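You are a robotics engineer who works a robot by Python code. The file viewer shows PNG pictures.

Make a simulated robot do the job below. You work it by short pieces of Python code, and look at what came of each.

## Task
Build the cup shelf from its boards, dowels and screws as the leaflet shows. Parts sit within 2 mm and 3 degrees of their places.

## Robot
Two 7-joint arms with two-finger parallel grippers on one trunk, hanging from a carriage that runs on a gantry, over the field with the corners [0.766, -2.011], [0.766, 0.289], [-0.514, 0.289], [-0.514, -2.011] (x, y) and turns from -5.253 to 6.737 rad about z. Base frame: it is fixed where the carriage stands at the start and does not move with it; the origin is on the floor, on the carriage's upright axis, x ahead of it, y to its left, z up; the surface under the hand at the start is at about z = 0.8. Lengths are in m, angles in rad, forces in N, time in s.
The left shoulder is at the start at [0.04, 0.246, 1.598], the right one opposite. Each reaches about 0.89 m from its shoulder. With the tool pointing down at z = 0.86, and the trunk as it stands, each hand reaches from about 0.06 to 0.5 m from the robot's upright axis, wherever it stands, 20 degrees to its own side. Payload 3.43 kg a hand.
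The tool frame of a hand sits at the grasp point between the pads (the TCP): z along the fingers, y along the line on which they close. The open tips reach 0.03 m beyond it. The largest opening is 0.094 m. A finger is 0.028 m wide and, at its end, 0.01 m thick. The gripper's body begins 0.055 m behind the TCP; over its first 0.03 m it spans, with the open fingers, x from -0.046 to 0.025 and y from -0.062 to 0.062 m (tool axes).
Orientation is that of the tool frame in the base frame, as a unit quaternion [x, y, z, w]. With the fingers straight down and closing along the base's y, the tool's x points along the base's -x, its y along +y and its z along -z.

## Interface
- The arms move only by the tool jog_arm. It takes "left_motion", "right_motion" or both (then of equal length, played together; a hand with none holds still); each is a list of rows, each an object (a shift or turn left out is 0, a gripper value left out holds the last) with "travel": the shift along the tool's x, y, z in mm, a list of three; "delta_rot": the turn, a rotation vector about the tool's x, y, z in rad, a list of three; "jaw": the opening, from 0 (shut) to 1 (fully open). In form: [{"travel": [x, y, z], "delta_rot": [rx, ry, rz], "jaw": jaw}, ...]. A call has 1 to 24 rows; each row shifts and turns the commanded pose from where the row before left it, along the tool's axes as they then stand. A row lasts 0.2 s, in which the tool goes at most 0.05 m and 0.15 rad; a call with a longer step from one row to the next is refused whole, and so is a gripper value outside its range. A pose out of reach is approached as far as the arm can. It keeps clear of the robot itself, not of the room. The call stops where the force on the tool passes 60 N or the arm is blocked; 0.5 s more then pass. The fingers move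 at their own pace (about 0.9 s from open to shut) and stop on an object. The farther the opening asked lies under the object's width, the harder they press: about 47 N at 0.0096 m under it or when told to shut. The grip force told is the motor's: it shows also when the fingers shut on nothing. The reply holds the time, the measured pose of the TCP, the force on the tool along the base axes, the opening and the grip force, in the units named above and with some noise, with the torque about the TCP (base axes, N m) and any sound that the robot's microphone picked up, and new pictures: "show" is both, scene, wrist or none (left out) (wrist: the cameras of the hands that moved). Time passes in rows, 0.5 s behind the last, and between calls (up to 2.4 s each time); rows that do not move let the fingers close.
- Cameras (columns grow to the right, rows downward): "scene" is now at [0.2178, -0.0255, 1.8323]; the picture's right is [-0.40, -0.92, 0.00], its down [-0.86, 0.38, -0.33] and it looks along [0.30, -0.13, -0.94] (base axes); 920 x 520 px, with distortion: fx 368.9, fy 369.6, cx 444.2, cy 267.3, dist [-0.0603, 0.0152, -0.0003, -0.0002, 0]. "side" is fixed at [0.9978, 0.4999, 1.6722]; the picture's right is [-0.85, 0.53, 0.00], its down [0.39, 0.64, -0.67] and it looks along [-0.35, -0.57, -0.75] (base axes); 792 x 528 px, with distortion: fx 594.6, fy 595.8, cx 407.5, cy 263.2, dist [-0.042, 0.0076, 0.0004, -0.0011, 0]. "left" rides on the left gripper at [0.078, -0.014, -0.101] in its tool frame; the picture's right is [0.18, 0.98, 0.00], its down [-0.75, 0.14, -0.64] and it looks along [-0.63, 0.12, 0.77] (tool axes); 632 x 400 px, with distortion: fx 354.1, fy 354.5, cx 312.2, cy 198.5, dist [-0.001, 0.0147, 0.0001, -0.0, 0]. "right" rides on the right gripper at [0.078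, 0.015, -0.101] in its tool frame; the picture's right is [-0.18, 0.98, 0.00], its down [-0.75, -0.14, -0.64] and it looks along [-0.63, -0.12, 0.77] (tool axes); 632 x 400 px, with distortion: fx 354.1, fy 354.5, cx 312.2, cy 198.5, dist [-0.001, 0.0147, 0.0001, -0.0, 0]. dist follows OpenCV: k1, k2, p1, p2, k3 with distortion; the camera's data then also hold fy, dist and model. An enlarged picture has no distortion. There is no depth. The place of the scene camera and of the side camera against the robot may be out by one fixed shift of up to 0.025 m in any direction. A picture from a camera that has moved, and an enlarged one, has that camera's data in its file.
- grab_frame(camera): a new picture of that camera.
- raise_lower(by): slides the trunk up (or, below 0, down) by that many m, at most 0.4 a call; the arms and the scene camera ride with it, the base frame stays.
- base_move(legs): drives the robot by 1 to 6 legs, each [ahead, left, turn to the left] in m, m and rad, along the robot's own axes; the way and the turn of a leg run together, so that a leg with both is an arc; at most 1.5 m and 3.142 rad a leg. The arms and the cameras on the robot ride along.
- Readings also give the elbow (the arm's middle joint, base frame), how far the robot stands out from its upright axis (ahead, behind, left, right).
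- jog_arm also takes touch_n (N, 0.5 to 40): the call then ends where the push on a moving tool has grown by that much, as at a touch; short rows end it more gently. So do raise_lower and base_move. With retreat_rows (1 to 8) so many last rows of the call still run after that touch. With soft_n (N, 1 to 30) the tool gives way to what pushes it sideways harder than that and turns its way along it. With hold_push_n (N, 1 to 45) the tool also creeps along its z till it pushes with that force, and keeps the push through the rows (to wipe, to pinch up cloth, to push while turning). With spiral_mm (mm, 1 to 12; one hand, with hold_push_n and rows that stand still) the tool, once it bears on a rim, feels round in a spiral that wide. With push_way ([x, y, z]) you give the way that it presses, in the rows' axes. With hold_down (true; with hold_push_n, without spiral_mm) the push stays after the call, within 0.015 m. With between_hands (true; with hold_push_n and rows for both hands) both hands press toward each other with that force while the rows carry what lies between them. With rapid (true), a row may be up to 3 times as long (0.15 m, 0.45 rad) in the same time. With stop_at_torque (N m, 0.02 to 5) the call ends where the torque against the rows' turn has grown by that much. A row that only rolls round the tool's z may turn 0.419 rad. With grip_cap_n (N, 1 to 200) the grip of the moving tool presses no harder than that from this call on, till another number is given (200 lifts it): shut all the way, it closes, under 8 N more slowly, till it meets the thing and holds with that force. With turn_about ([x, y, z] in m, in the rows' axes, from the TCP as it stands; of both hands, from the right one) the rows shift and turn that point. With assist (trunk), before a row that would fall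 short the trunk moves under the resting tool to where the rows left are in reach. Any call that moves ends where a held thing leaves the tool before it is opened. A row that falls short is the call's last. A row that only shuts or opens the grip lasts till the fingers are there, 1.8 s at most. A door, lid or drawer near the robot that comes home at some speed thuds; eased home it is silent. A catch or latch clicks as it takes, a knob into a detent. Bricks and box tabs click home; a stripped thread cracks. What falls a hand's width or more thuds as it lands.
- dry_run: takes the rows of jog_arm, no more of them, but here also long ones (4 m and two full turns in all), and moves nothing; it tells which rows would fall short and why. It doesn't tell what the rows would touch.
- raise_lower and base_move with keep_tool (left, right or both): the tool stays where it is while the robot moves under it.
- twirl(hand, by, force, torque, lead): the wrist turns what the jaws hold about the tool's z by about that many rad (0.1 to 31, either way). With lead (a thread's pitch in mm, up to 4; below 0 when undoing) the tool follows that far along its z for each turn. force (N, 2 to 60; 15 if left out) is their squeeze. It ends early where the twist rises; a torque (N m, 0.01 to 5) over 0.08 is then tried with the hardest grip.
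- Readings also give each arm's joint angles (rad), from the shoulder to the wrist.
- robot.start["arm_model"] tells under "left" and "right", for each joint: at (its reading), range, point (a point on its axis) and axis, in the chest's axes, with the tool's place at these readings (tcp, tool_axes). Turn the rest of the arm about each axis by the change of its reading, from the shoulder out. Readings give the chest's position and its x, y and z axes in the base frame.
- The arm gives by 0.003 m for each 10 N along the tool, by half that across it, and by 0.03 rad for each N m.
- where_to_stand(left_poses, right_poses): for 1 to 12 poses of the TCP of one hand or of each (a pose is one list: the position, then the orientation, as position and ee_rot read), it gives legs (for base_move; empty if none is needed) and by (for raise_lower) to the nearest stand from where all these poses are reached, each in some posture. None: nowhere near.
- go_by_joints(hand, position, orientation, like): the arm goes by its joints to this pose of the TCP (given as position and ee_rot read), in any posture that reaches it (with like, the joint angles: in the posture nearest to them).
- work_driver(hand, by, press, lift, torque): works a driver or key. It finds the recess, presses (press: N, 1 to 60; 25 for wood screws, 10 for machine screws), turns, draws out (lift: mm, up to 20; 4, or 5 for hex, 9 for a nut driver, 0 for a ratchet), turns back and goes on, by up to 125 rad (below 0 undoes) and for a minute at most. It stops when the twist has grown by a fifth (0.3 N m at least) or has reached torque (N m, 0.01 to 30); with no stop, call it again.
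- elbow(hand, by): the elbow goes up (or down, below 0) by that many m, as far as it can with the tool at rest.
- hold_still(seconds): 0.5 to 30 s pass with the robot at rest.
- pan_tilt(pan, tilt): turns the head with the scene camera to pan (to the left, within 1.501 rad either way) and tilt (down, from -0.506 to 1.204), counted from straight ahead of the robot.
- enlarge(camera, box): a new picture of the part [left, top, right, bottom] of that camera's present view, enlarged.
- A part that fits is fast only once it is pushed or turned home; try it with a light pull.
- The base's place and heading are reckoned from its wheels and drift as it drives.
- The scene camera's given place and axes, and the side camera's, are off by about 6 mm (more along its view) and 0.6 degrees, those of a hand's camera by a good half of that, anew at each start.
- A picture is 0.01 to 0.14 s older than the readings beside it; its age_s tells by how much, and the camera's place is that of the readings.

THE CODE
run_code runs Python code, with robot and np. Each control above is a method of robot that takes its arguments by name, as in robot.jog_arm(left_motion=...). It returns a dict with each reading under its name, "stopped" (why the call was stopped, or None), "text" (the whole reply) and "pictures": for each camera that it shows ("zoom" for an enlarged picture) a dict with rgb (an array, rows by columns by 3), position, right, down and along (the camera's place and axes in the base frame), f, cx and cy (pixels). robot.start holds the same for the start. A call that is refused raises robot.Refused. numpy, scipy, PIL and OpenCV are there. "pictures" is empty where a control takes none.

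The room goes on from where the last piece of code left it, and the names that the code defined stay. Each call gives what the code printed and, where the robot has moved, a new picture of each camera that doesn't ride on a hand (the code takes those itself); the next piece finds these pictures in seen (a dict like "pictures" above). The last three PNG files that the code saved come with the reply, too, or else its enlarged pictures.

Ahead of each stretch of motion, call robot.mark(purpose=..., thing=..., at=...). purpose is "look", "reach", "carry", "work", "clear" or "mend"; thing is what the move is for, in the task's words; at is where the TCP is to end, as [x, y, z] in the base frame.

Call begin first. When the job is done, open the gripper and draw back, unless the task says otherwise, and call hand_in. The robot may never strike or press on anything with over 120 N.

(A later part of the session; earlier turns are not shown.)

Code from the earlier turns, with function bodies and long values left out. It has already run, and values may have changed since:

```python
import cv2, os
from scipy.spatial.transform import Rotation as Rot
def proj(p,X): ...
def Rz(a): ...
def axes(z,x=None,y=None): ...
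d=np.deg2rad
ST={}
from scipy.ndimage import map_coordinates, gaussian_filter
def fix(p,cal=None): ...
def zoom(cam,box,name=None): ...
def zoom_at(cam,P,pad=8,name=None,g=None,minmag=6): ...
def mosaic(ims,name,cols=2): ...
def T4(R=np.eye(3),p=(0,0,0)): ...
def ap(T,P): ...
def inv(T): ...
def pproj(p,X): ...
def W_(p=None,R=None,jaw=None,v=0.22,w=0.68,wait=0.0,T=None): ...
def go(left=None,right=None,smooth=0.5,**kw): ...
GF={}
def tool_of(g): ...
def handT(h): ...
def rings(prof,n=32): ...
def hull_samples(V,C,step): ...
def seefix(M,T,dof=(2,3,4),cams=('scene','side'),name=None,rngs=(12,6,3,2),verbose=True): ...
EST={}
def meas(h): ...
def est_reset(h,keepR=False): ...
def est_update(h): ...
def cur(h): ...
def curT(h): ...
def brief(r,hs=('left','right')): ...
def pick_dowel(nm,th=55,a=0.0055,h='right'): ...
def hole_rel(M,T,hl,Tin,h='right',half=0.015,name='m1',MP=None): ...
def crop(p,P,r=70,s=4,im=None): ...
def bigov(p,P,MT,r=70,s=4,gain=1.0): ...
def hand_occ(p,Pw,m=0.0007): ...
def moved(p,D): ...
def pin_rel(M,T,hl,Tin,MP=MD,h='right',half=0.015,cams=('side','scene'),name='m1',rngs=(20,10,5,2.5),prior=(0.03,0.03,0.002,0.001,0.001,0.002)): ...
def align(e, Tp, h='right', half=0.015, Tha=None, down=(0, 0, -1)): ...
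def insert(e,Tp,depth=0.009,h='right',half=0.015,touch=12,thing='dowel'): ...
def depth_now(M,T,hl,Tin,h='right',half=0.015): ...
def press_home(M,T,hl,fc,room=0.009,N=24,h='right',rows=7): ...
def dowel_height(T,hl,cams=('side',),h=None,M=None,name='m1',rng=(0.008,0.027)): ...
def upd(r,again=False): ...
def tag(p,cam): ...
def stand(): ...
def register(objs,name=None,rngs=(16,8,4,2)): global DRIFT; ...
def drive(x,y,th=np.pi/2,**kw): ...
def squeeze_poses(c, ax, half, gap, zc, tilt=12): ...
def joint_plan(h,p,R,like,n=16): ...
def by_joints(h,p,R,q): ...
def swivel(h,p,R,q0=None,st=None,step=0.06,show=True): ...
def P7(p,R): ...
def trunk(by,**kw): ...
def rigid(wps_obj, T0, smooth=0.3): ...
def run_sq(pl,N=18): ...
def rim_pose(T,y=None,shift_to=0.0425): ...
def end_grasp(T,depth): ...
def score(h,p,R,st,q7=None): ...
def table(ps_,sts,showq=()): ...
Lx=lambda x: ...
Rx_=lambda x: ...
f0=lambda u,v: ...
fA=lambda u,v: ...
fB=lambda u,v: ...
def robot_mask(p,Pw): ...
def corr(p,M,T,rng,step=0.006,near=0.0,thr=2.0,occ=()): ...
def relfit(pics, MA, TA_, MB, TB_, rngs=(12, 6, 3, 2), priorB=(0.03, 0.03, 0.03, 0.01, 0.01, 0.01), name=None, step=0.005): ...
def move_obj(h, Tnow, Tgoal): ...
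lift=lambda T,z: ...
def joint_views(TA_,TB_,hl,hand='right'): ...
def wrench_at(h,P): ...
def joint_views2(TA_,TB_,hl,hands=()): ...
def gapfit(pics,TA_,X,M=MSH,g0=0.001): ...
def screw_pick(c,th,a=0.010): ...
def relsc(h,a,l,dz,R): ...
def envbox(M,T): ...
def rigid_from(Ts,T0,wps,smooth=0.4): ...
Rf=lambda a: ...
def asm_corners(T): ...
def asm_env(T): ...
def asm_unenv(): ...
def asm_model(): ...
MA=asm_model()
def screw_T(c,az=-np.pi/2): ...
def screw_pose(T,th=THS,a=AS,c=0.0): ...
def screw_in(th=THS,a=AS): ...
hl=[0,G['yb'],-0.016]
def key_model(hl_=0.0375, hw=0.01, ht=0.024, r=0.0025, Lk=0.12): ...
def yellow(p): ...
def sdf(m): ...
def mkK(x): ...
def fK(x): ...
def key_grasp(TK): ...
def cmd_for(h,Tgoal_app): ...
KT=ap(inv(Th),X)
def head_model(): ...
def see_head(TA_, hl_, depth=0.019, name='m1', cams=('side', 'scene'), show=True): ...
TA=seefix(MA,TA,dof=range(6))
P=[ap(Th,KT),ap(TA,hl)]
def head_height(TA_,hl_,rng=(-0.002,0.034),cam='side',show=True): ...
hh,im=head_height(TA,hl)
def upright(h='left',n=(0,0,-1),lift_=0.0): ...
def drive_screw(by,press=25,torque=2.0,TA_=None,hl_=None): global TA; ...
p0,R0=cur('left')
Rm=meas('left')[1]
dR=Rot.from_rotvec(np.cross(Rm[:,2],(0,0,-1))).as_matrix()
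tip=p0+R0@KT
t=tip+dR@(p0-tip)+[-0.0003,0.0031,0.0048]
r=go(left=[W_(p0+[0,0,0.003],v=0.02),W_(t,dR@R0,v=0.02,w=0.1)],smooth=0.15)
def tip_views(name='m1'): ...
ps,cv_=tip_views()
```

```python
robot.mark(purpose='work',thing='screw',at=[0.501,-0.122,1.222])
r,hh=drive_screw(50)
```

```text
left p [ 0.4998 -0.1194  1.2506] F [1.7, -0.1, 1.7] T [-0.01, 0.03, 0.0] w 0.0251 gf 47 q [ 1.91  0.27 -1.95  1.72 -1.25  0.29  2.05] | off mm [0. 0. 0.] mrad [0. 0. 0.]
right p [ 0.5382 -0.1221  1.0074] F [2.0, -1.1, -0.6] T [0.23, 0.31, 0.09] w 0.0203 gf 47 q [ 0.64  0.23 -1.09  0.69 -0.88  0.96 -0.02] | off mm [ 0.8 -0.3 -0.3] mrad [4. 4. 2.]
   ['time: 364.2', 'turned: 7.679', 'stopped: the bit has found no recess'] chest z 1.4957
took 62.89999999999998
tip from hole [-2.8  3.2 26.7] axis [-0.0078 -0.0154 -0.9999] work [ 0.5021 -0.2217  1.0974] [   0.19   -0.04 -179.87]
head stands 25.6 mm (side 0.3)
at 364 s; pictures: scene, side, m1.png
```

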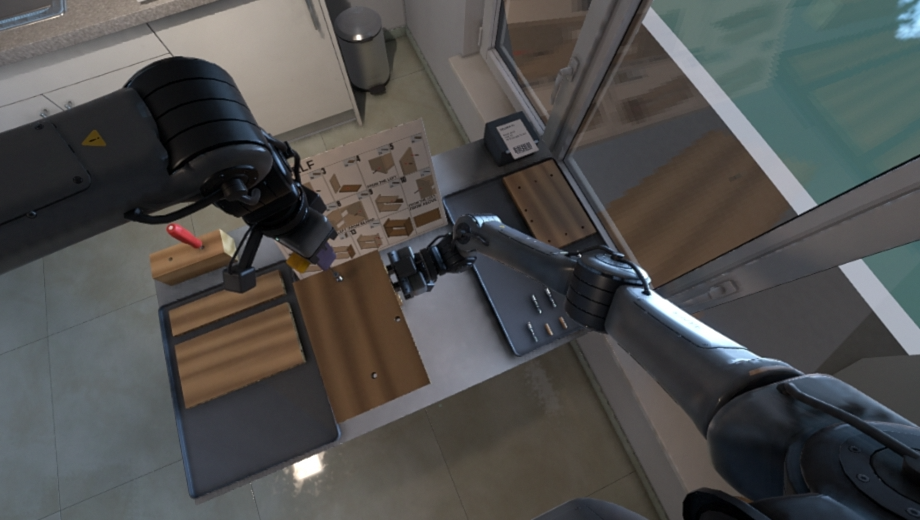

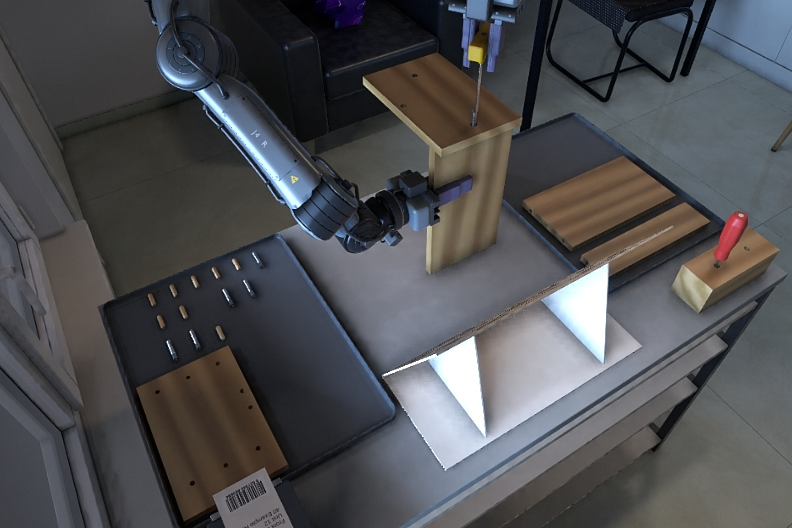

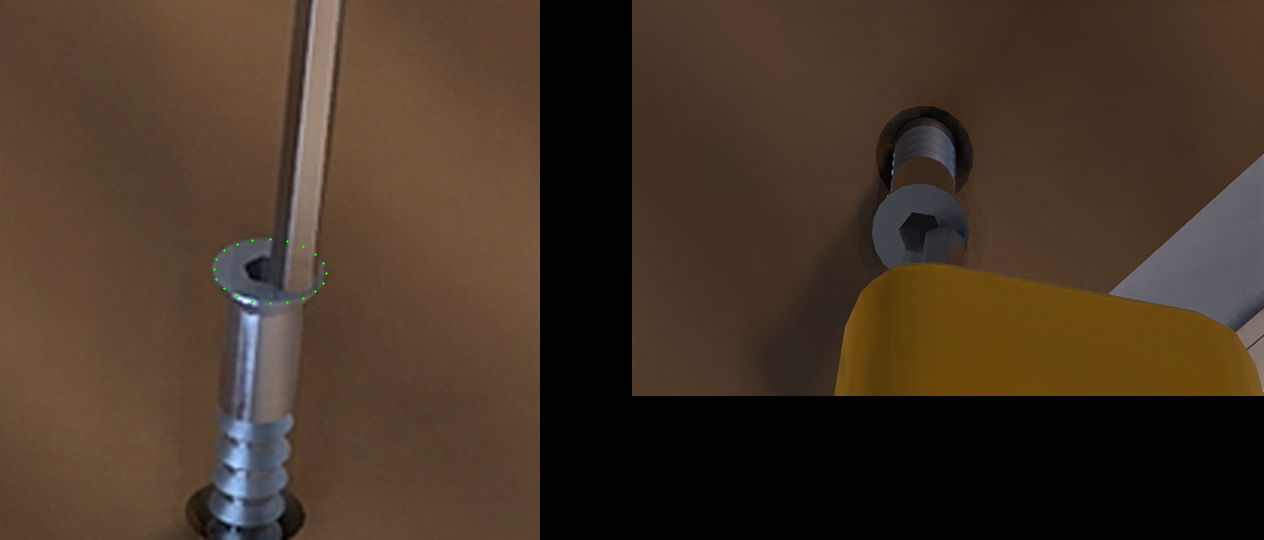

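```python
KBOX=None
def key_pic():
    global KBOX
    if KBOX is None:
        uv=proj(GF['left'],ap(handT('left'),KT+[0,0,0.003])); KBOX=[int(uv[0]-52),int(uv[1]-38),int(uv[0]-52)+106,int(uv[1]-38)+67]
    p=zoom('left',KBOX); Th=tool_of_pic(p); return moved(fix(p),inv(Th)),Th
```

```text
at 364 s; pictures: none, as the robot has not moved
```

```python
def tool_pic(h,box):
    p=zoom(h,box); pos,R=tool_of(p); return moved(p,inv(T4(R,pos)))
uv=proj(GF['left'],ap(handT('left'),KT+[0,0,0.003])); KBOX=[int(uv[0]-52),int(uv[1]-38),int(uv[0]-52)+106,int(uv[1]-38)+67]
def rect(p,Z,c=(0,0),half=0.008,res=0.00005):
    # picture: up = tool +x, right = tool +y
    a=np.arange(-half,half,res); Y,X=np.meshgrid(a+c[1],-a+c[0]); uv=pproj(p,np.c_[X.ravel(),Y.ravel(),np.full(X.size,Z)]).astype(np.float32)
    return cv2.remap(p['rgb'],uv[:,0].reshape(X.shape),uv[:,1].reshape(X.shape),cv2.INTER_CUBIC)
def samp(g,p,P):
    uv=pproj(p,P.reshape(-1,3)); return np.stack([map_coordinates(g[...,i],uv.T[::-1],order=1,mode='nearest') for i in range(3)],-1).reshape(P.shape)
def fit_socket(p,Z,rng=0.005,c0=None):
    g=cv2.GaussianBlur(p['rgb'].astype(np.float32),(0,0),0.8); c=np.array(KT[:2] if c0 is None else c0,float); a=np.deg2rad(np.linspace(-125,125,51)); U=np.c_[np.cos(a),np.sin(a),0*a]
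    for R_,st,dr in ((rng,0.00025,0.0004),(0.0004,0.00005,0.00018)):
        q=np.arange(-R_,R_+1e-9,st); C=np.array([[c[0]+i,c[1]+j,Z] for i in q for j in q])
        Si=samp(g,p,C[:,None]+U*(0.005-dr)); So=samp(g,p,C[:,None]+U*(0.005+dr)); e=np.linalg.norm(Si-So,axis=2)
        S2=samp(g,p,C[:,None]+U*(0.005-3*dr)); e2=np.linalg.norm(Si-S2,axis=2); sat=np.abs(Si[...,0]-Si[...,2])/(Si.sum(2)+30)
        sc=np.sqrt(np.minimum(e,40)).mean(1)-0.5*np.sqrt(np.minimum(e2,40)).mean(1)-10*np.clip((Si[...,0]-Si[...,2])/(Si.sum(2)+30)-0.02,0,1).mean(1); c=C[sc.argmax(),:2]
    # hexagon
    best=(-1,0); t=np.linspace(-0.8,0.8,7); out=[]
    for ph in np.deg2rad(np.arange(-30,30,0.5)):
        s=0
        for k in range(6):
            an=ph+d(30)+k*d(60); n=np.array([np.cos(an),np.sin(an),0]); tg=np.array([-n[1],n[0],0]); P=np.r_[c,Z]+0.00203*n+t[:,None]*0.00115*tg
            w=np.clip((P[:,0]-c[0]+0.0012)/0.001,0,1); s+=(w*np.sqrt(np.minimum(np.linalg.norm(samp(g,p,P+0.00015*n)-samp(g,p,P-0.00015*n),axis=1),60))).sum()/1
        out.append(s)
    ph=np.deg2rad(np.arange(-30,30,0.5))[int(np.argmax(out))]; return c,ph,sc.max(),np.max(out)/np.median(out)
def draw_socket(p,Z,c,ph,tip=True):
    im=np.clip(rect(p,Z,res=0.00004).astype(float)*1.6,0,255).astype(np.uint8); px=lambda x,y:(int(round((y+0.008)/0.00004)),int(round((0.008-x)/0.00004)))
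    for a in np.linspace(0,2*np.pi,36,endpoint=False): cv2.circle(im,px(c[0]+0.005*np.cos(a),c[1]+0.005*np.sin(a)),1,(0,255,0),-1)
    for k in range(6): cv2.circle(im,px(c[0]+0.00234*np.cos(ph+k*d(60)),c[1]+0.00234*np.sin(ph+k*d(60))),2,(0,255,0),-1)
    return im
p=tool_pic('left',KBOX); Z=ap(inv(handT('left')),ap(TA,hl)+[0,0,hh])[2]; print(Z)
c,ph,s1,s2=fit_socket(p,KT[2]+0.0003); print(c*1000,np.rad2deg(ph),s1,s2)
big=np.clip(rect(p,KT[2],c=KT[:2],half=0.004,res=0.00001).astype(float)*2.0,0,255).astype(np.uint8)
for k in range(0,800,100): cv2.line(big,(k,0),(k,12),(0,255,0),1); cv2.line(big,(0,k),(12,k),(0,255,0),1)
mosaic([draw_socket(p,KT[2]+0.0003,c,ph),big],'m1')
```

```text
0.11129018729295481
[-0.3847 -3.2791] 27.0 4.5199614 1.132990293153643
at 364 s; pictures: m1.png
```

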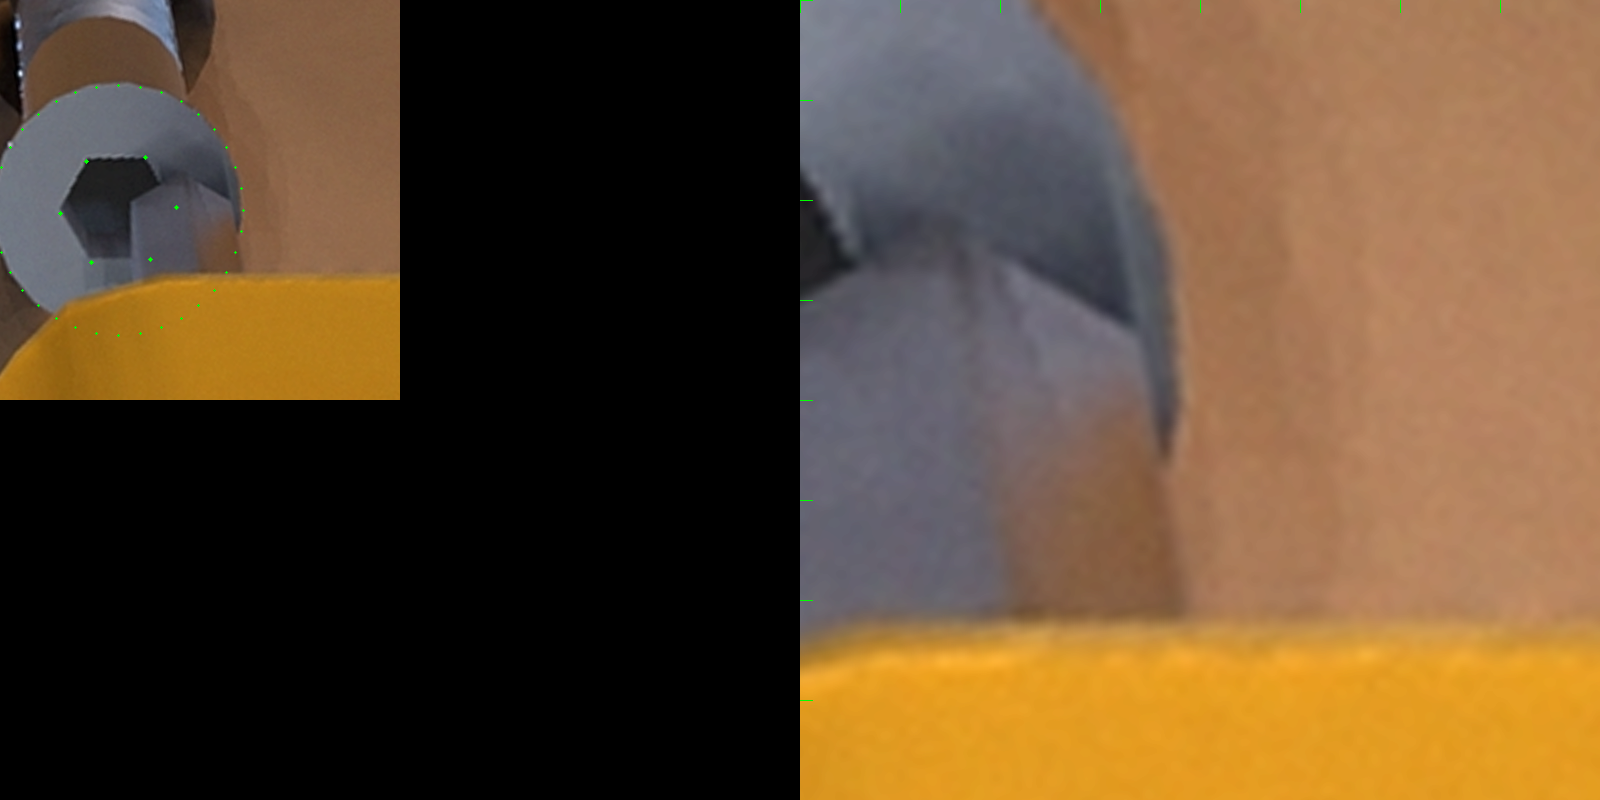

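```python
def fit_tip(p,c0,rng=0.003,ph=0.0):
    g=cv2.GaussianBlur(p['rgb'].astype(np.float32),(0,0),0.7); V=rings([(0.00231,-0.012),(0.00231,0)],6)@Rz(ph).T; c=np.array([c0[0],c0[1],KT[2]])
    P,Tn=hull_samples(V,p['position']-c,0.00025); C=p['position']
    def plane(P): return C+(P-C)*((KT[2]-C[2])/(P[:,2]-C[2]))[:,None]
    Q=plane(P+c)-c; Qt=plane(P+c+1e-4*Tn)-c-Q; Qt/=np.linalg.norm(Qt,axis=1)[:,None]; N=np.c_[-Qt[:,1],Qt[:,0],0*Qt[:,0]]; k=Q[:,0]>-0.0012; Q,N=Q[k],N[k]
    for R_,st,dr in ((rng,0.00012,0.00018),(0.0002,0.00004,0.00012)):
        q=np.arange(-R_,R_+1e-9,st); Cs=np.array([[c[0]+i,c[1]+j,c[2]] for i in q for j in q])
        e=np.linalg.norm(samp(g,p,Cs[:,None]+Q+dr*N)-samp(g,p,Cs[:,None]+Q-dr*N),axis=2); sc=np.sqrt(np.minimum(e,40)).mean(1); c=Cs[sc.argmax()]
    return c,Q,sc.max()
def draw_all(p,Z,c,ph,tp,Q):
    im=draw_socket(p,Z,c,ph); C=p['position']; P=tp+Q; P=C+(P-C)*((Z-C[2])/(P[:,2]-C[2]))[:,None]
    im=cv2.resize(im,None,fx=1.5,fy=1.5,interpolation=cv2.INTER_CUBIC)
    for x,y,_ in P: cv2.circle(im,(int(round((y+0.008)/0.00004*1.5)),int(round((0.008-x)/0.00004*1.5))),1,(255,0,0),-1)
    return im
tp,Q,s=fit_tip(p,(-0.00135,-0.0007),0.0008); print(tp*1000,s)
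ims=[draw_all(p,KT[2]+0.0003,c,ph,tp,Q)]
# the earlier picture, taken 5 mm over the head
pe=ps[2]; pos,R=tool_of(pe); pe=moved(pe,inv(T4(R,pos))); ce,phe,_,_=fit_socket(pe,KT[2]+0.005); tpe,Qe,s=fit_tip(pe,(-0.001,0.0),0.0015); print(ce*1000,np.rad2deg(phe),tpe*1000,s)
ims.append(draw_all(pe,KT[2]+0.005,ce,phe,tpe,Qe)); mosaic(ims,'m1')
print(robot.dry_run(left_motion=[{'travel':[0,0,-4]},{'delta_rot':[0,0,-0.52]}]+[{'delta_rot':[0,0,0.403]}]*13)['text'])
```

```text
[ -1.11    -0.82   110.1601] 4.4767866
[-1.0847 -1.2791] 25.5 [ -0.9     -0.82   110.1601] 4.777694
every row is in reach
at 364 s; pictures: scene, side, m1.png
```

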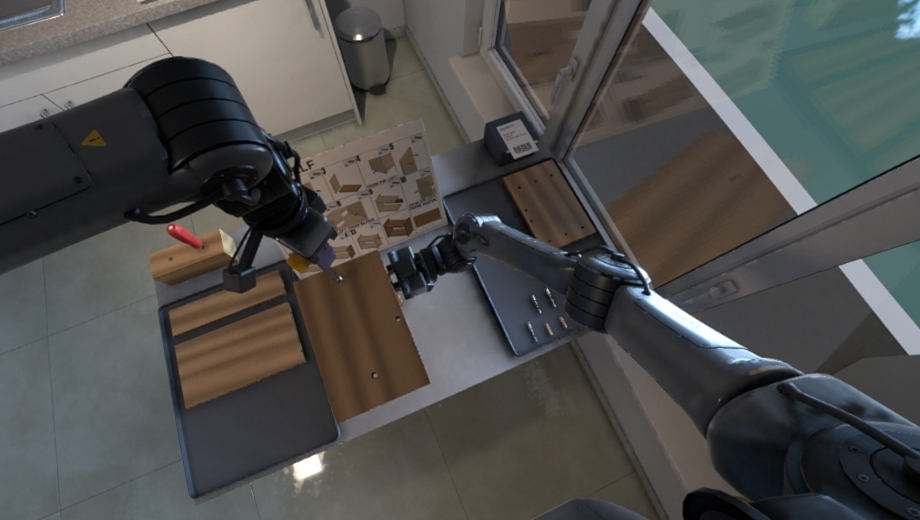

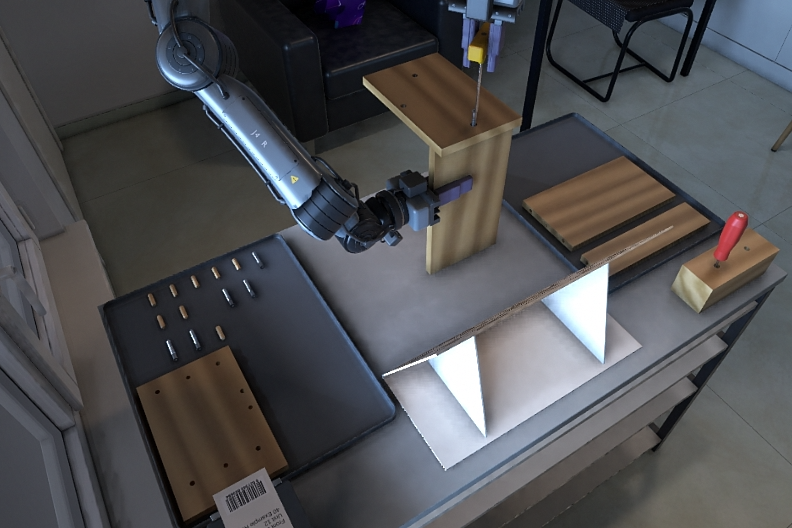

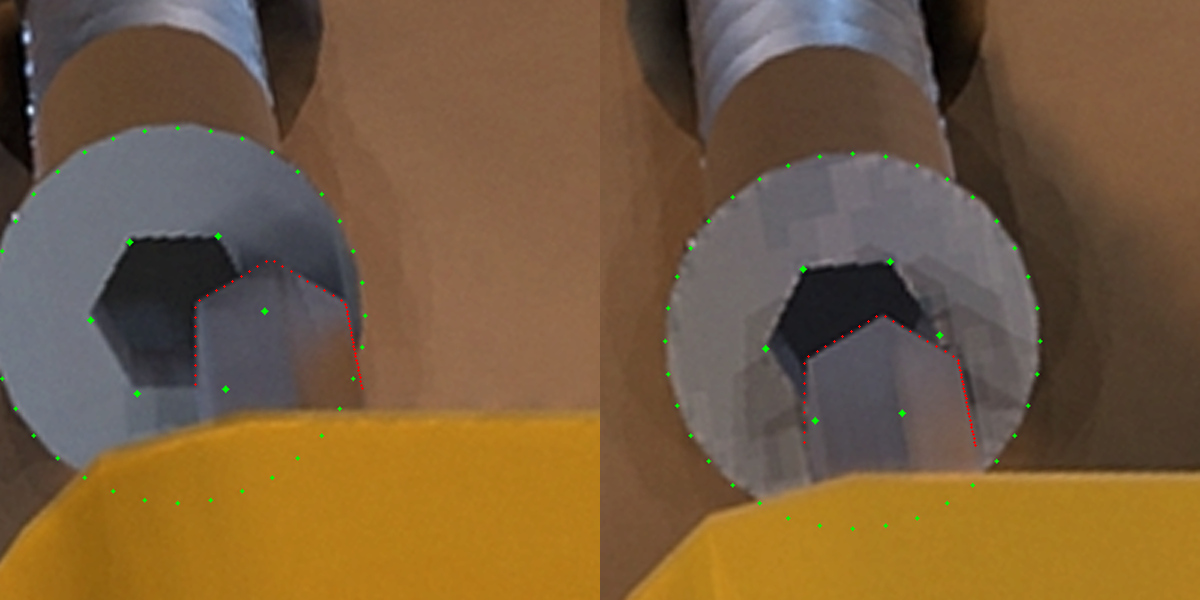

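```python
KT=np.array([-0.0010,-0.00082,0.11016]); ZB=0.0008
def hex_angle(p,Z,c,tp,Q):
    res=0.00005; im=cv2.GaussianBlur(rect(p,Z,c=c,half=0.004,res=res).astype(np.float32),(0,0),1.5); a=np.arange(-0.004,0.004,res); Y,X=np.meshgrid(a,-a)
    gy=cv2.Scharr(im,cv2.CV_32F,1,0).sum(2); gx=-cv2.Scharr(im,cv2.CV_32F,0,1).sum(2); m=np.hypot(gx,gy); r_=np.hypot(X,Y); th=np.arctan2(gy,gx)
    C=p['position']; P=tp+np.vstack([Q,Q[Q[:,0]<0]-[0.006,0,0]]); P=C+(P-C)*((Z-C[2])/(P[:,2]-C[2]))[:,None]
    key=np.zeros(m.shape,np.uint8); cv2.fillConvexPoly(key,cv2.convexHull(np.c_[(P[:,1]-c[1]+0.004)/res,(0.004-(P[:,0]-c[0]))/res].astype(np.int32)),1); key=cv2.dilate(key,np.ones((11,11)))
    rad=np.cos(th-np.arctan2(Y,X)); w=(r_>0.0017)&(r_<0.0026)&(key==0)&(X>-0.0003)&(np.abs(rad)>0.75)
    z=(np.minimum(m,np.percentile(m[w],90))[w]**2*np.exp(6j*th[w])).sum() if w.sum()>30 else 0
    ph=np.angle(-z)/6; return ph,abs(z)/((np.minimum(m,np.percentile(m[w],90))[w]**2).sum()) if w.sum()>30 else 0
def aim(gap,show='m1',rng=0.005):
    p=tool_pic('left',KBOX); Z=KT[2]+gap; c,ph0,s1,s2=fit_socket(p,Z,rng); tp,Q,s3=fit_tip(p,KT[:2],0.0004) if gap>0 else (KT,QK,0)
    ph,co=hex_angle(p,Z,c,tp,Q); e=c-KT[:2]
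    print('gap %.1f: socket - tip mm'%(gap*1000),np.round(e*1000,2),'hex %.1f (%.1f) coh %.2f'%(np.rad2deg(ph),np.rad2deg(ph0),co),'rim %.1f tip'%s1,np.round(tp[:2]*1000,2),'%.1f'%s3)
    im=draw_all(p,Z,c,ph,tp,Q)
    if show: mosaic([im],show,1)
    return e,ph,im,dict(c=c,tp=tp,s1=s1,s3=s3,co=co,ph0=ph0)
QK=Q.copy()
e,ph,im0,_=aim(0.0003,None)
def gap_now(hh,n=(0,0,1)): return (ap(curT('left'),KT)-ap(TA,hl))@np.array(n)-hh-ZB
p0,R0=cur('left'); sock=ap(curT('left'),np.r_[KT[:2]+e,KT[2]+0.0003]); dth=ph-d(60) if ph>0 else ph
Rn=axes(TA[:3,2],x=(R0@Rz(dth))[:,0]); t=sock+[0,0,0.003]-Rn@KT
r=go(left=[W_(p0+[0,0,0.0025],v=0.02),W_(t,Rn,v=0.03)],smooth=0.15)
print('gap by pose',gap_now(hh)); e,ph,im1,_=aim(0.003,None); mosaic([im0,im1],'m1')
```

```text
gap 0.3: socket - tip mm [ 0.65 -2.45] hex 27.4 (26.0) coh 0.69 rim 4.4 tip [-1.12 -0.82] 4.3
left p [ 0.5006 -0.1231  1.2523] F [0.4, 0.2, -1.6] T [-0.01, 0.0, -0.01] w 0.0251 gf 46 q [ 1.9   0.3  -1.93  1.75 -1.26  0.27  2.63] | off mm [ 0.6  1.4 -1.1] mrad [-4. -4. -4.]
   ['time: 365.9'] chest z 1.4947
gap by pose 0.0026932588952827915
gap 3.0: socket - tip mm [ 0.15 -0.1 ] hex 1.2 (1.0) coh 0.68 rim 4.6 tip [-1.12 -0.82] 4.8
at 366 s; pictures: scene, side, m1.png
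```

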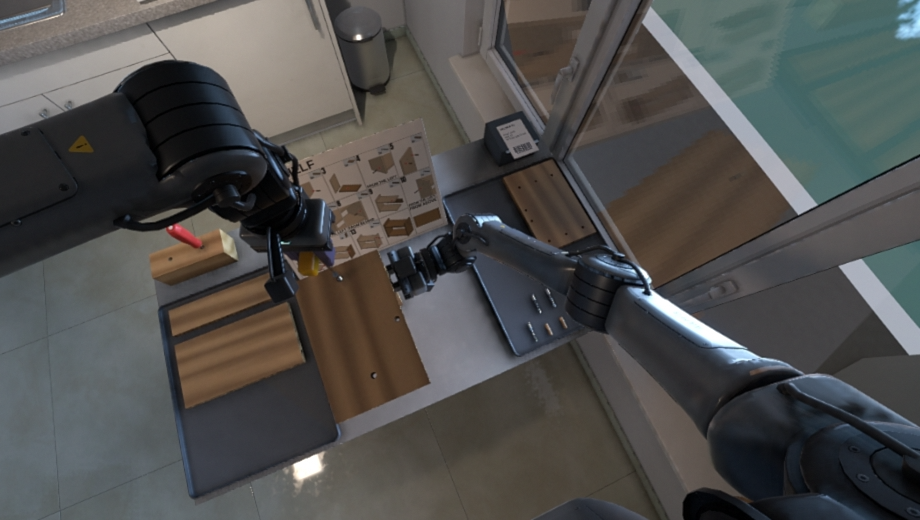

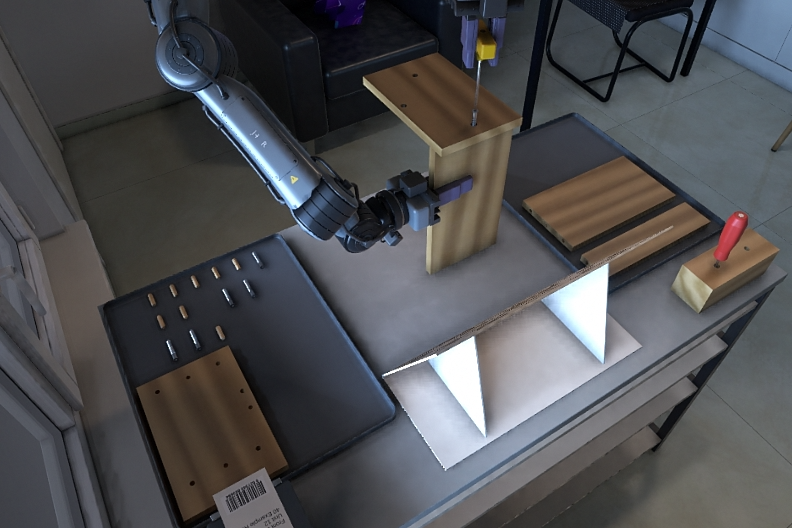

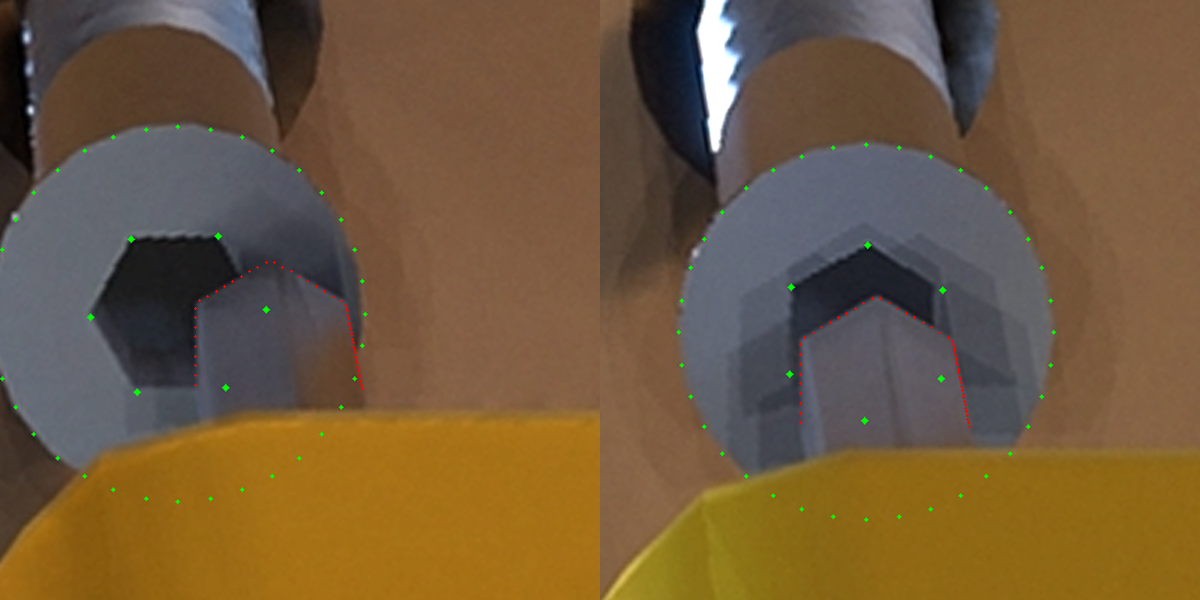

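```python
KT[0]=-0.0011
def jog(h,rows,**kw):
    p,R=cur(h)
    for w in rows: p=p+R@np.array(w.get('travel',[0,0,0]))/1000; R=R@Rot.from_rotvec(w.get('delta_rot',[0,0,0])).as_matrix()
    r=upd(robot.jog_arm(**{h+'_motion':[{k:([float(x) for x in v] if k!='jaw' else float(v)) for k,v in w.items()} for w in rows]},**kw)); EST[h]['p'],EST[h]['R']=p,R
    if r['stopped']: est_reset(h)
    return r
r=jog('left',[{'travel':[0.25,-0.1,1.5],'delta_rot':[0,0,ph]},{'travel':[0,0,2]},{'travel':[0,0,2.5]},{'travel':[0,0,2.5]}]); brief(r,['left'])
e,ph,im1,_=aim(0.0,None); P=[ap(handT('left'),KT)]; p=zoom_at('side',P,5); mosaic([im1,np.clip(crop(fix(p),P,50,6)*1.3,0,255).astype(np.uint8)],'m1')
```

```text
left p [ 0.4997 -0.1226  1.2469] F [0.4, 0.2, 6.2] T [-0.01, -0.13, 0.02] w 0.0251 gf 47 q [ 1.89  0.3  -1.93  1.75 -1.25  0.26  2.61] | off mm [-0.5  1.4  2.5] mrad [-1. -2.  0.]
   ['time: 366.9'] chest z 1.4948
gap 0.0: socket - tip mm [-0.95  0.2 ] hex 0.0 (-1.5) coh 0.00 rim 3.6 tip [-1.1  -0.82] 0.0
at 367 s; pictures: scene, side, m1.png
```

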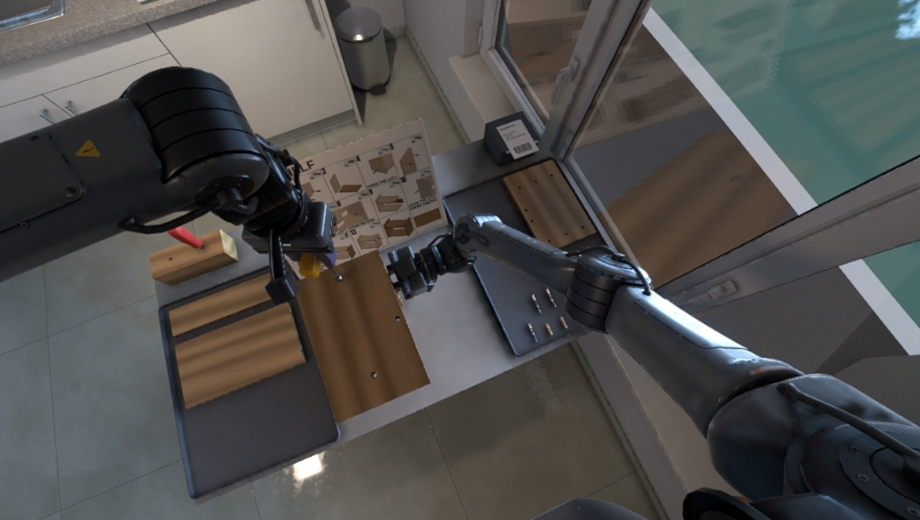

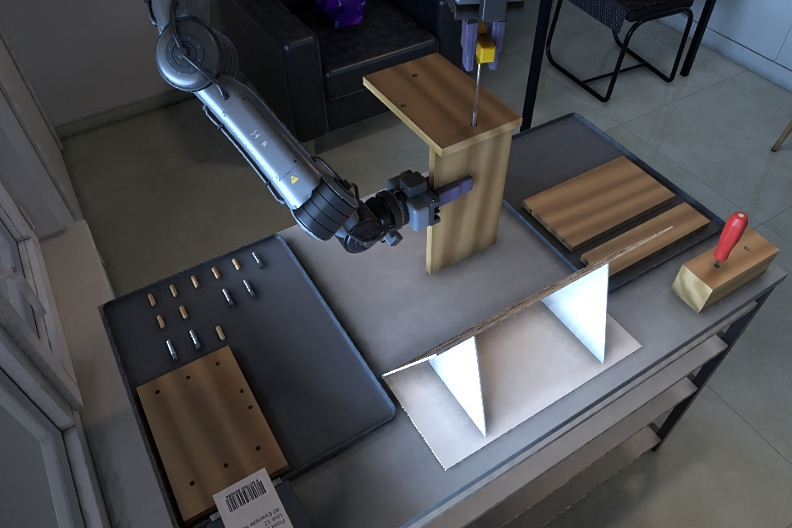

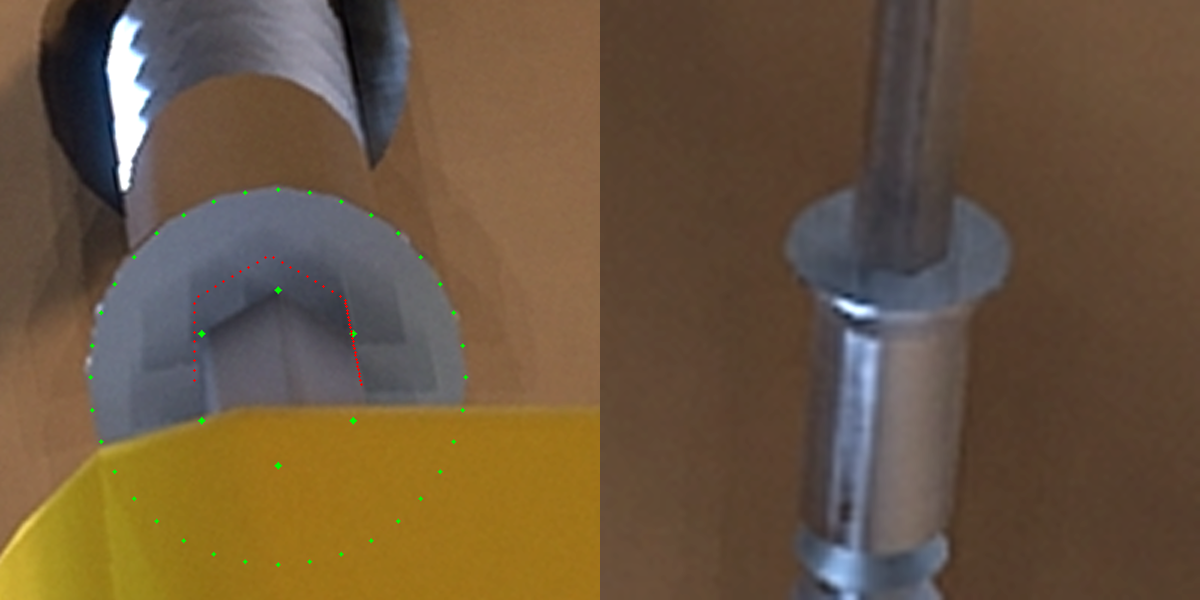

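```python
def roll_rows(ang,dz=0.0,n=None):
    n=n or int(np.ceil(abs(ang)/0.41)); a=ang/n; t=(np.eye(3)-Rz(a))@KT*1000
    return [{'travel':[t[0],t[1],dz/n],'delta_rot':[0,0,a]} for _ in range(n)]
STK=d(300)
try:
    r=jog('left',[{'travel':[0,0,3.0]}]+roll_rows(STK,2.5),stop_at_torque=1.5); print('rows with travel accepted')
except robot.Refused as ex:
    print('refused:',ex); r=None
if r: 
    brief(r); hh,im=head_height(TA,hl); e,ph,im1,_=aim(0.0,None); mosaic([im,im1],'m1')
```

```text
rows with travel accepted
left p [ 0.5021 -0.1243  1.2437] F [-1.4, 0.0, 14.8] T [0.11, 0.1, 0.41] w 0.0251 gf 47 q [ 2.15  0.15 -2.29  1.82 -0.84  0.4  -2.44] | off mm [0.7 0.5 4.8] mrad [14.  2. 14.]
right p [ 0.5374 -0.1216  1.0074] F [1.2, -5.0, 0.1] T [0.06, -0.51, -0.63] w 0.0203 gf 47 q [ 0.63  0.23 -1.07  0.7  -0.89  0.94 -0.02] | off mm [-0.   0.2 -0.2] mrad [ 1.  3. -4.]
   ['time: 370.1'] chest z 1.4965
head stands 22.4 mm (side 1.2)
gap 0.0: socket - tip mm [-0.95  0.1 ] hex 0.0 (-2.0) coh 0.00 rim 3.9 tip [-1.1  -0.82] 0.0
at 370 s; pictures: scene, side, m1.png
```

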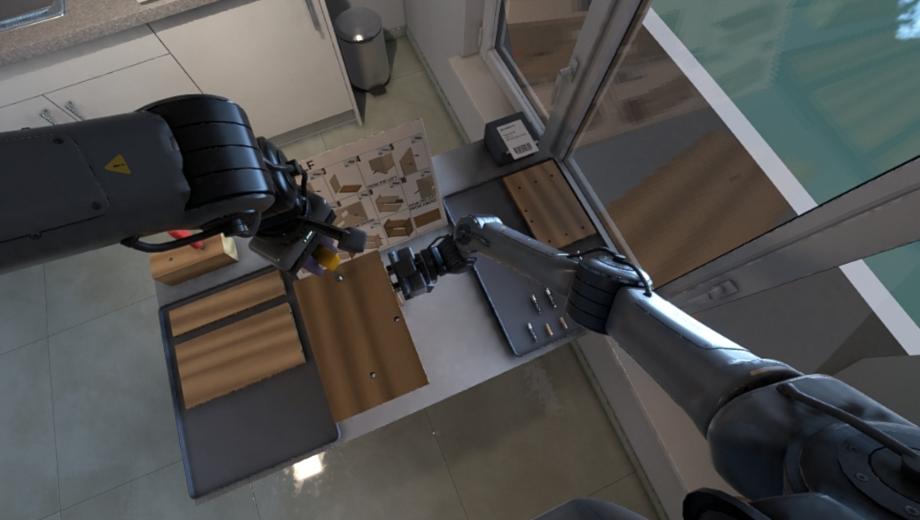

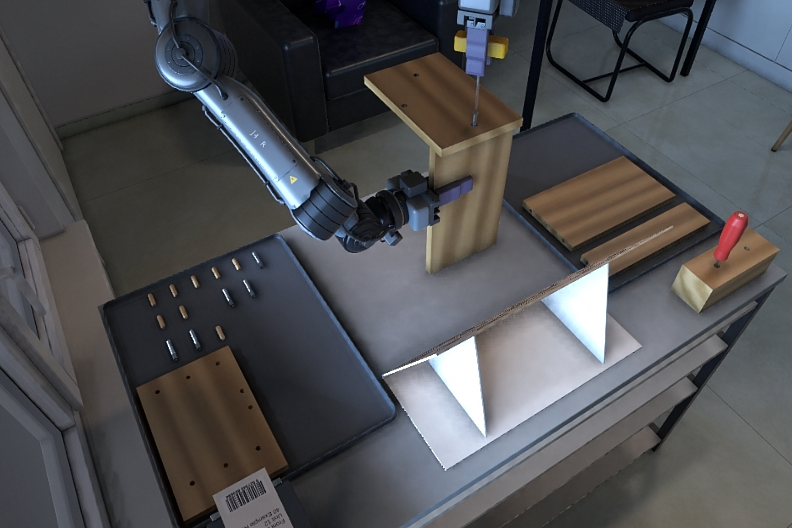

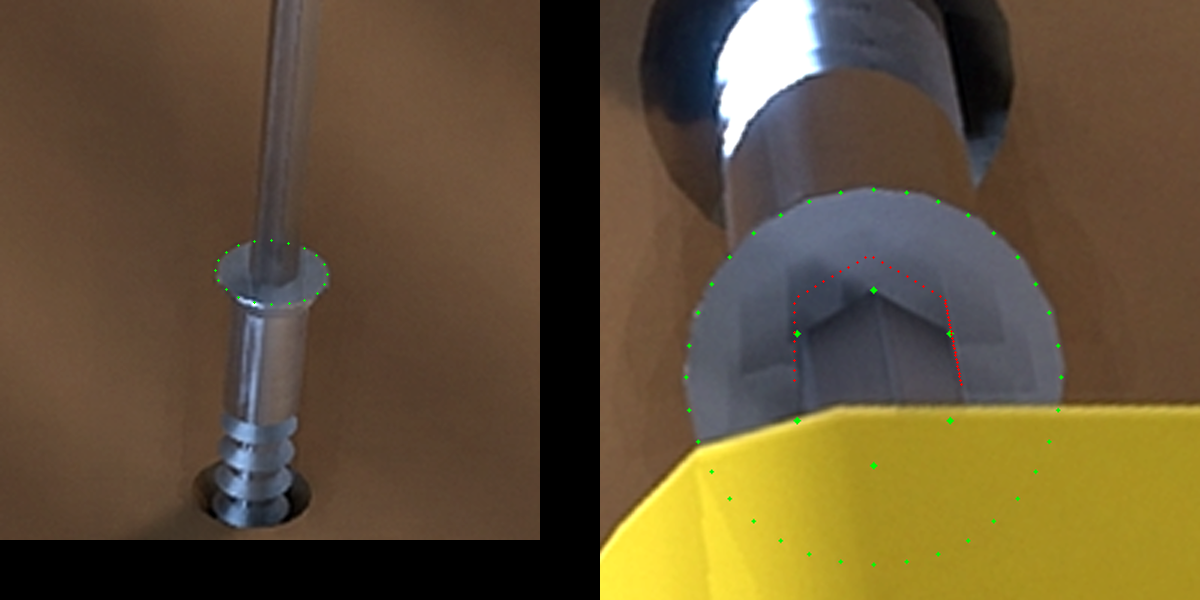

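```python
PITCH=0.003; DL=[]
def axial():
    return -np.array(ST['left_wrist_force'])@cur('left')[1][:,2], -np.array(ST['left_wrist_torque'])@cur('left')[1][:,2]
def draw_out(back=STK,gap=3.0):
    F,T=axial(); un=min(0.06,0.035*max(T,0)+0.005)
    rows=[{'travel':[0,0,-0.33*max(F,0)],'delta_rot':[0,0,-un]},{'travel':[0,0,-2.5-gap]}]
    if back: rows+=roll_rows(-(back-un))
    r=jog('left',rows); est_update('left'); return r
def enter(hh,tries=3):
    ims=[]
    for k in range(tries):
        g=gap_now(hh,-np.sign(TA[2,2])*-TA[:3,2] if False else (0,0,1)); e,ph,im,inf=aim(g,None); ims.append(im)
        if inf['s1']<2.5 or not 0.001<g<0.013: mosaic(ims,'m1',3); print('unsure'); return False
        if inf['co']<0.4: ph=inf['ph0']
        if np.linalg.norm(e)>0.0012 or g>0.0045 or abs(ph)>d(12):
            rows=[{'travel':[e[0]*500,e[1]*500,(g-0.003)*500],'delta_rot':[0,0,ph/2]}]*2; jog('left',rows); est_update('left'); continue
        rest=g*1000+2.5+2.5-0.8
        r=jog('left',[{'travel':[e[0]*1000,e[1]*1000,0.8],'delta_rot':[0,0,ph]}]+[{'travel':[0,0,rest/3]}]*3)
        e2,_,im,inf=aim(0.0,None); ims.append(im); F,T=axial(); print('   in: F %.1f'%F)
        if -0.00135<e2[0]<-0.0006 and abs(e2[1]-0.00015)<0.0003: mosaic(ims,'m1',3); return True
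        print('   not seated'); jog('left',[{'travel':[0,0,-(rest+0.8)/2]}]*2); est_update('left')
    mosaic(ims,'m1',3); return False
def stroke(ang,lim,pre=None):
    F,T=axial(); r=jog('left',[{'travel':[0,0,max(0,(15-F)*0.33)]}]+roll_rows(ang,PITCH*1000*ang/2/np.pi),stop_at_torque=lim); F,T=axial()
    return r,F,T
def look_work():
    global TA
    TA=seefix(MA,TA,dof=range(6),verbose=False); asm_env(TA)
HH=0.0256-0.0025; TQ=0.41
for i in range(3):
    draw_out(); look_work()
    if not enter(HH): break
    r,F,TQ=stroke(STK,TQ+0.6); HH-=0.0025; look_work(); hm,_=head_height(TA,hl,rng=(HH-0.003,HH+0.004)); DL.append((HH,hm,F,TQ))
    print('== t %.0f HH %.1f F %.1f T %.2f'%(ST['time'],HH*1000,F,TQ),'w',ST['left_grip_width'],'q',np.round(ST['left_joint angles'],2),r['stopped'],'right',ST['right_wrist_force'],ST['right_wrist_torque'])
    if r['stopped'] or abs(hm-HH)>0.0015: break
```

```text
gap 1.3: socket - tip mm [-0.25  0.1 ] hex -8.2 (-3.0) coh 0.22 rim 4.3 tip [-1.14 -0.82] 4.6
gap 0.0: socket - tip mm [-0.95  0.15] hex 0.0 (-18.0) coh 0.00 rim 3.5 tip [-1.1  -0.82] 0.0
   in: F 5.4
head stands 20.8 mm (side -0.0)
== t 378 HH 20.6 F 11.6 T 0.47 w 0.0251 q [ 2.13  0.17 -2.27  1.8  -0.87  0.41 -2.42] None right [-1.8, -1.7, 2.3] [-0.09, -0.75, -0.46]
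gap 1.1: socket - tip mm [ 0.2 -0.6] hex -6.9 (-6.0) coh 0.65 rim 4.4 tip [-1.1  -0.82] 4.6
gap 0.0: socket - tip mm [-0.9  0.2] hex -24.0 (-8.5) coh 0.45 rim 3.6 tip [-1.1  -0.82] 0.0
   in: F 5.6
head stands 18.5 mm (side 0.3)
== t 387 HH 18.1 F 14.4 T 0.57 w 0.0251 q [ 2.1   0.18 -2.24  1.8  -0.9   0.37 -2.3 ] None right [1.9, -3.9, 1.1] [0.09, -0.06, -0.32]
gap 1.9: socket - tip mm [-0.55  0.95] hex -5.3 (-7.5) coh 0.66 rim 4.1 tip [-1.14 -0.78] 5.3
gap 0.0: socket - tip mm [ 5.15 -0.9 ] hex 27.7 (-28.5) coh 0.48 rim 3.8 tip [-1.1  -0.82] 0.0
   in: F 5.7
   not seated
gap 1.8: socket - tip mm [ 0.2  -1.65] hex -0.2 (-1.5) coh 0.73 rim 4.4 tip [-1.1  -0.78] 4.6
gap 3.0: socket - tip mm [0.3  0.95] hex 0.1 (3.0) coh 0.66 rim 4.5 tip [-1.06 -0.74] 5.3
gap 0.0: socket - tip mm [ 5.15 -0.9 ] hex 27.7 (-14.0) coh 0.40 rim 3.8 tip [-1.1  -0.82] 0.0
   in: F 5.3
   not seated
at 394 s; pictures: scene, side, m1.png
```

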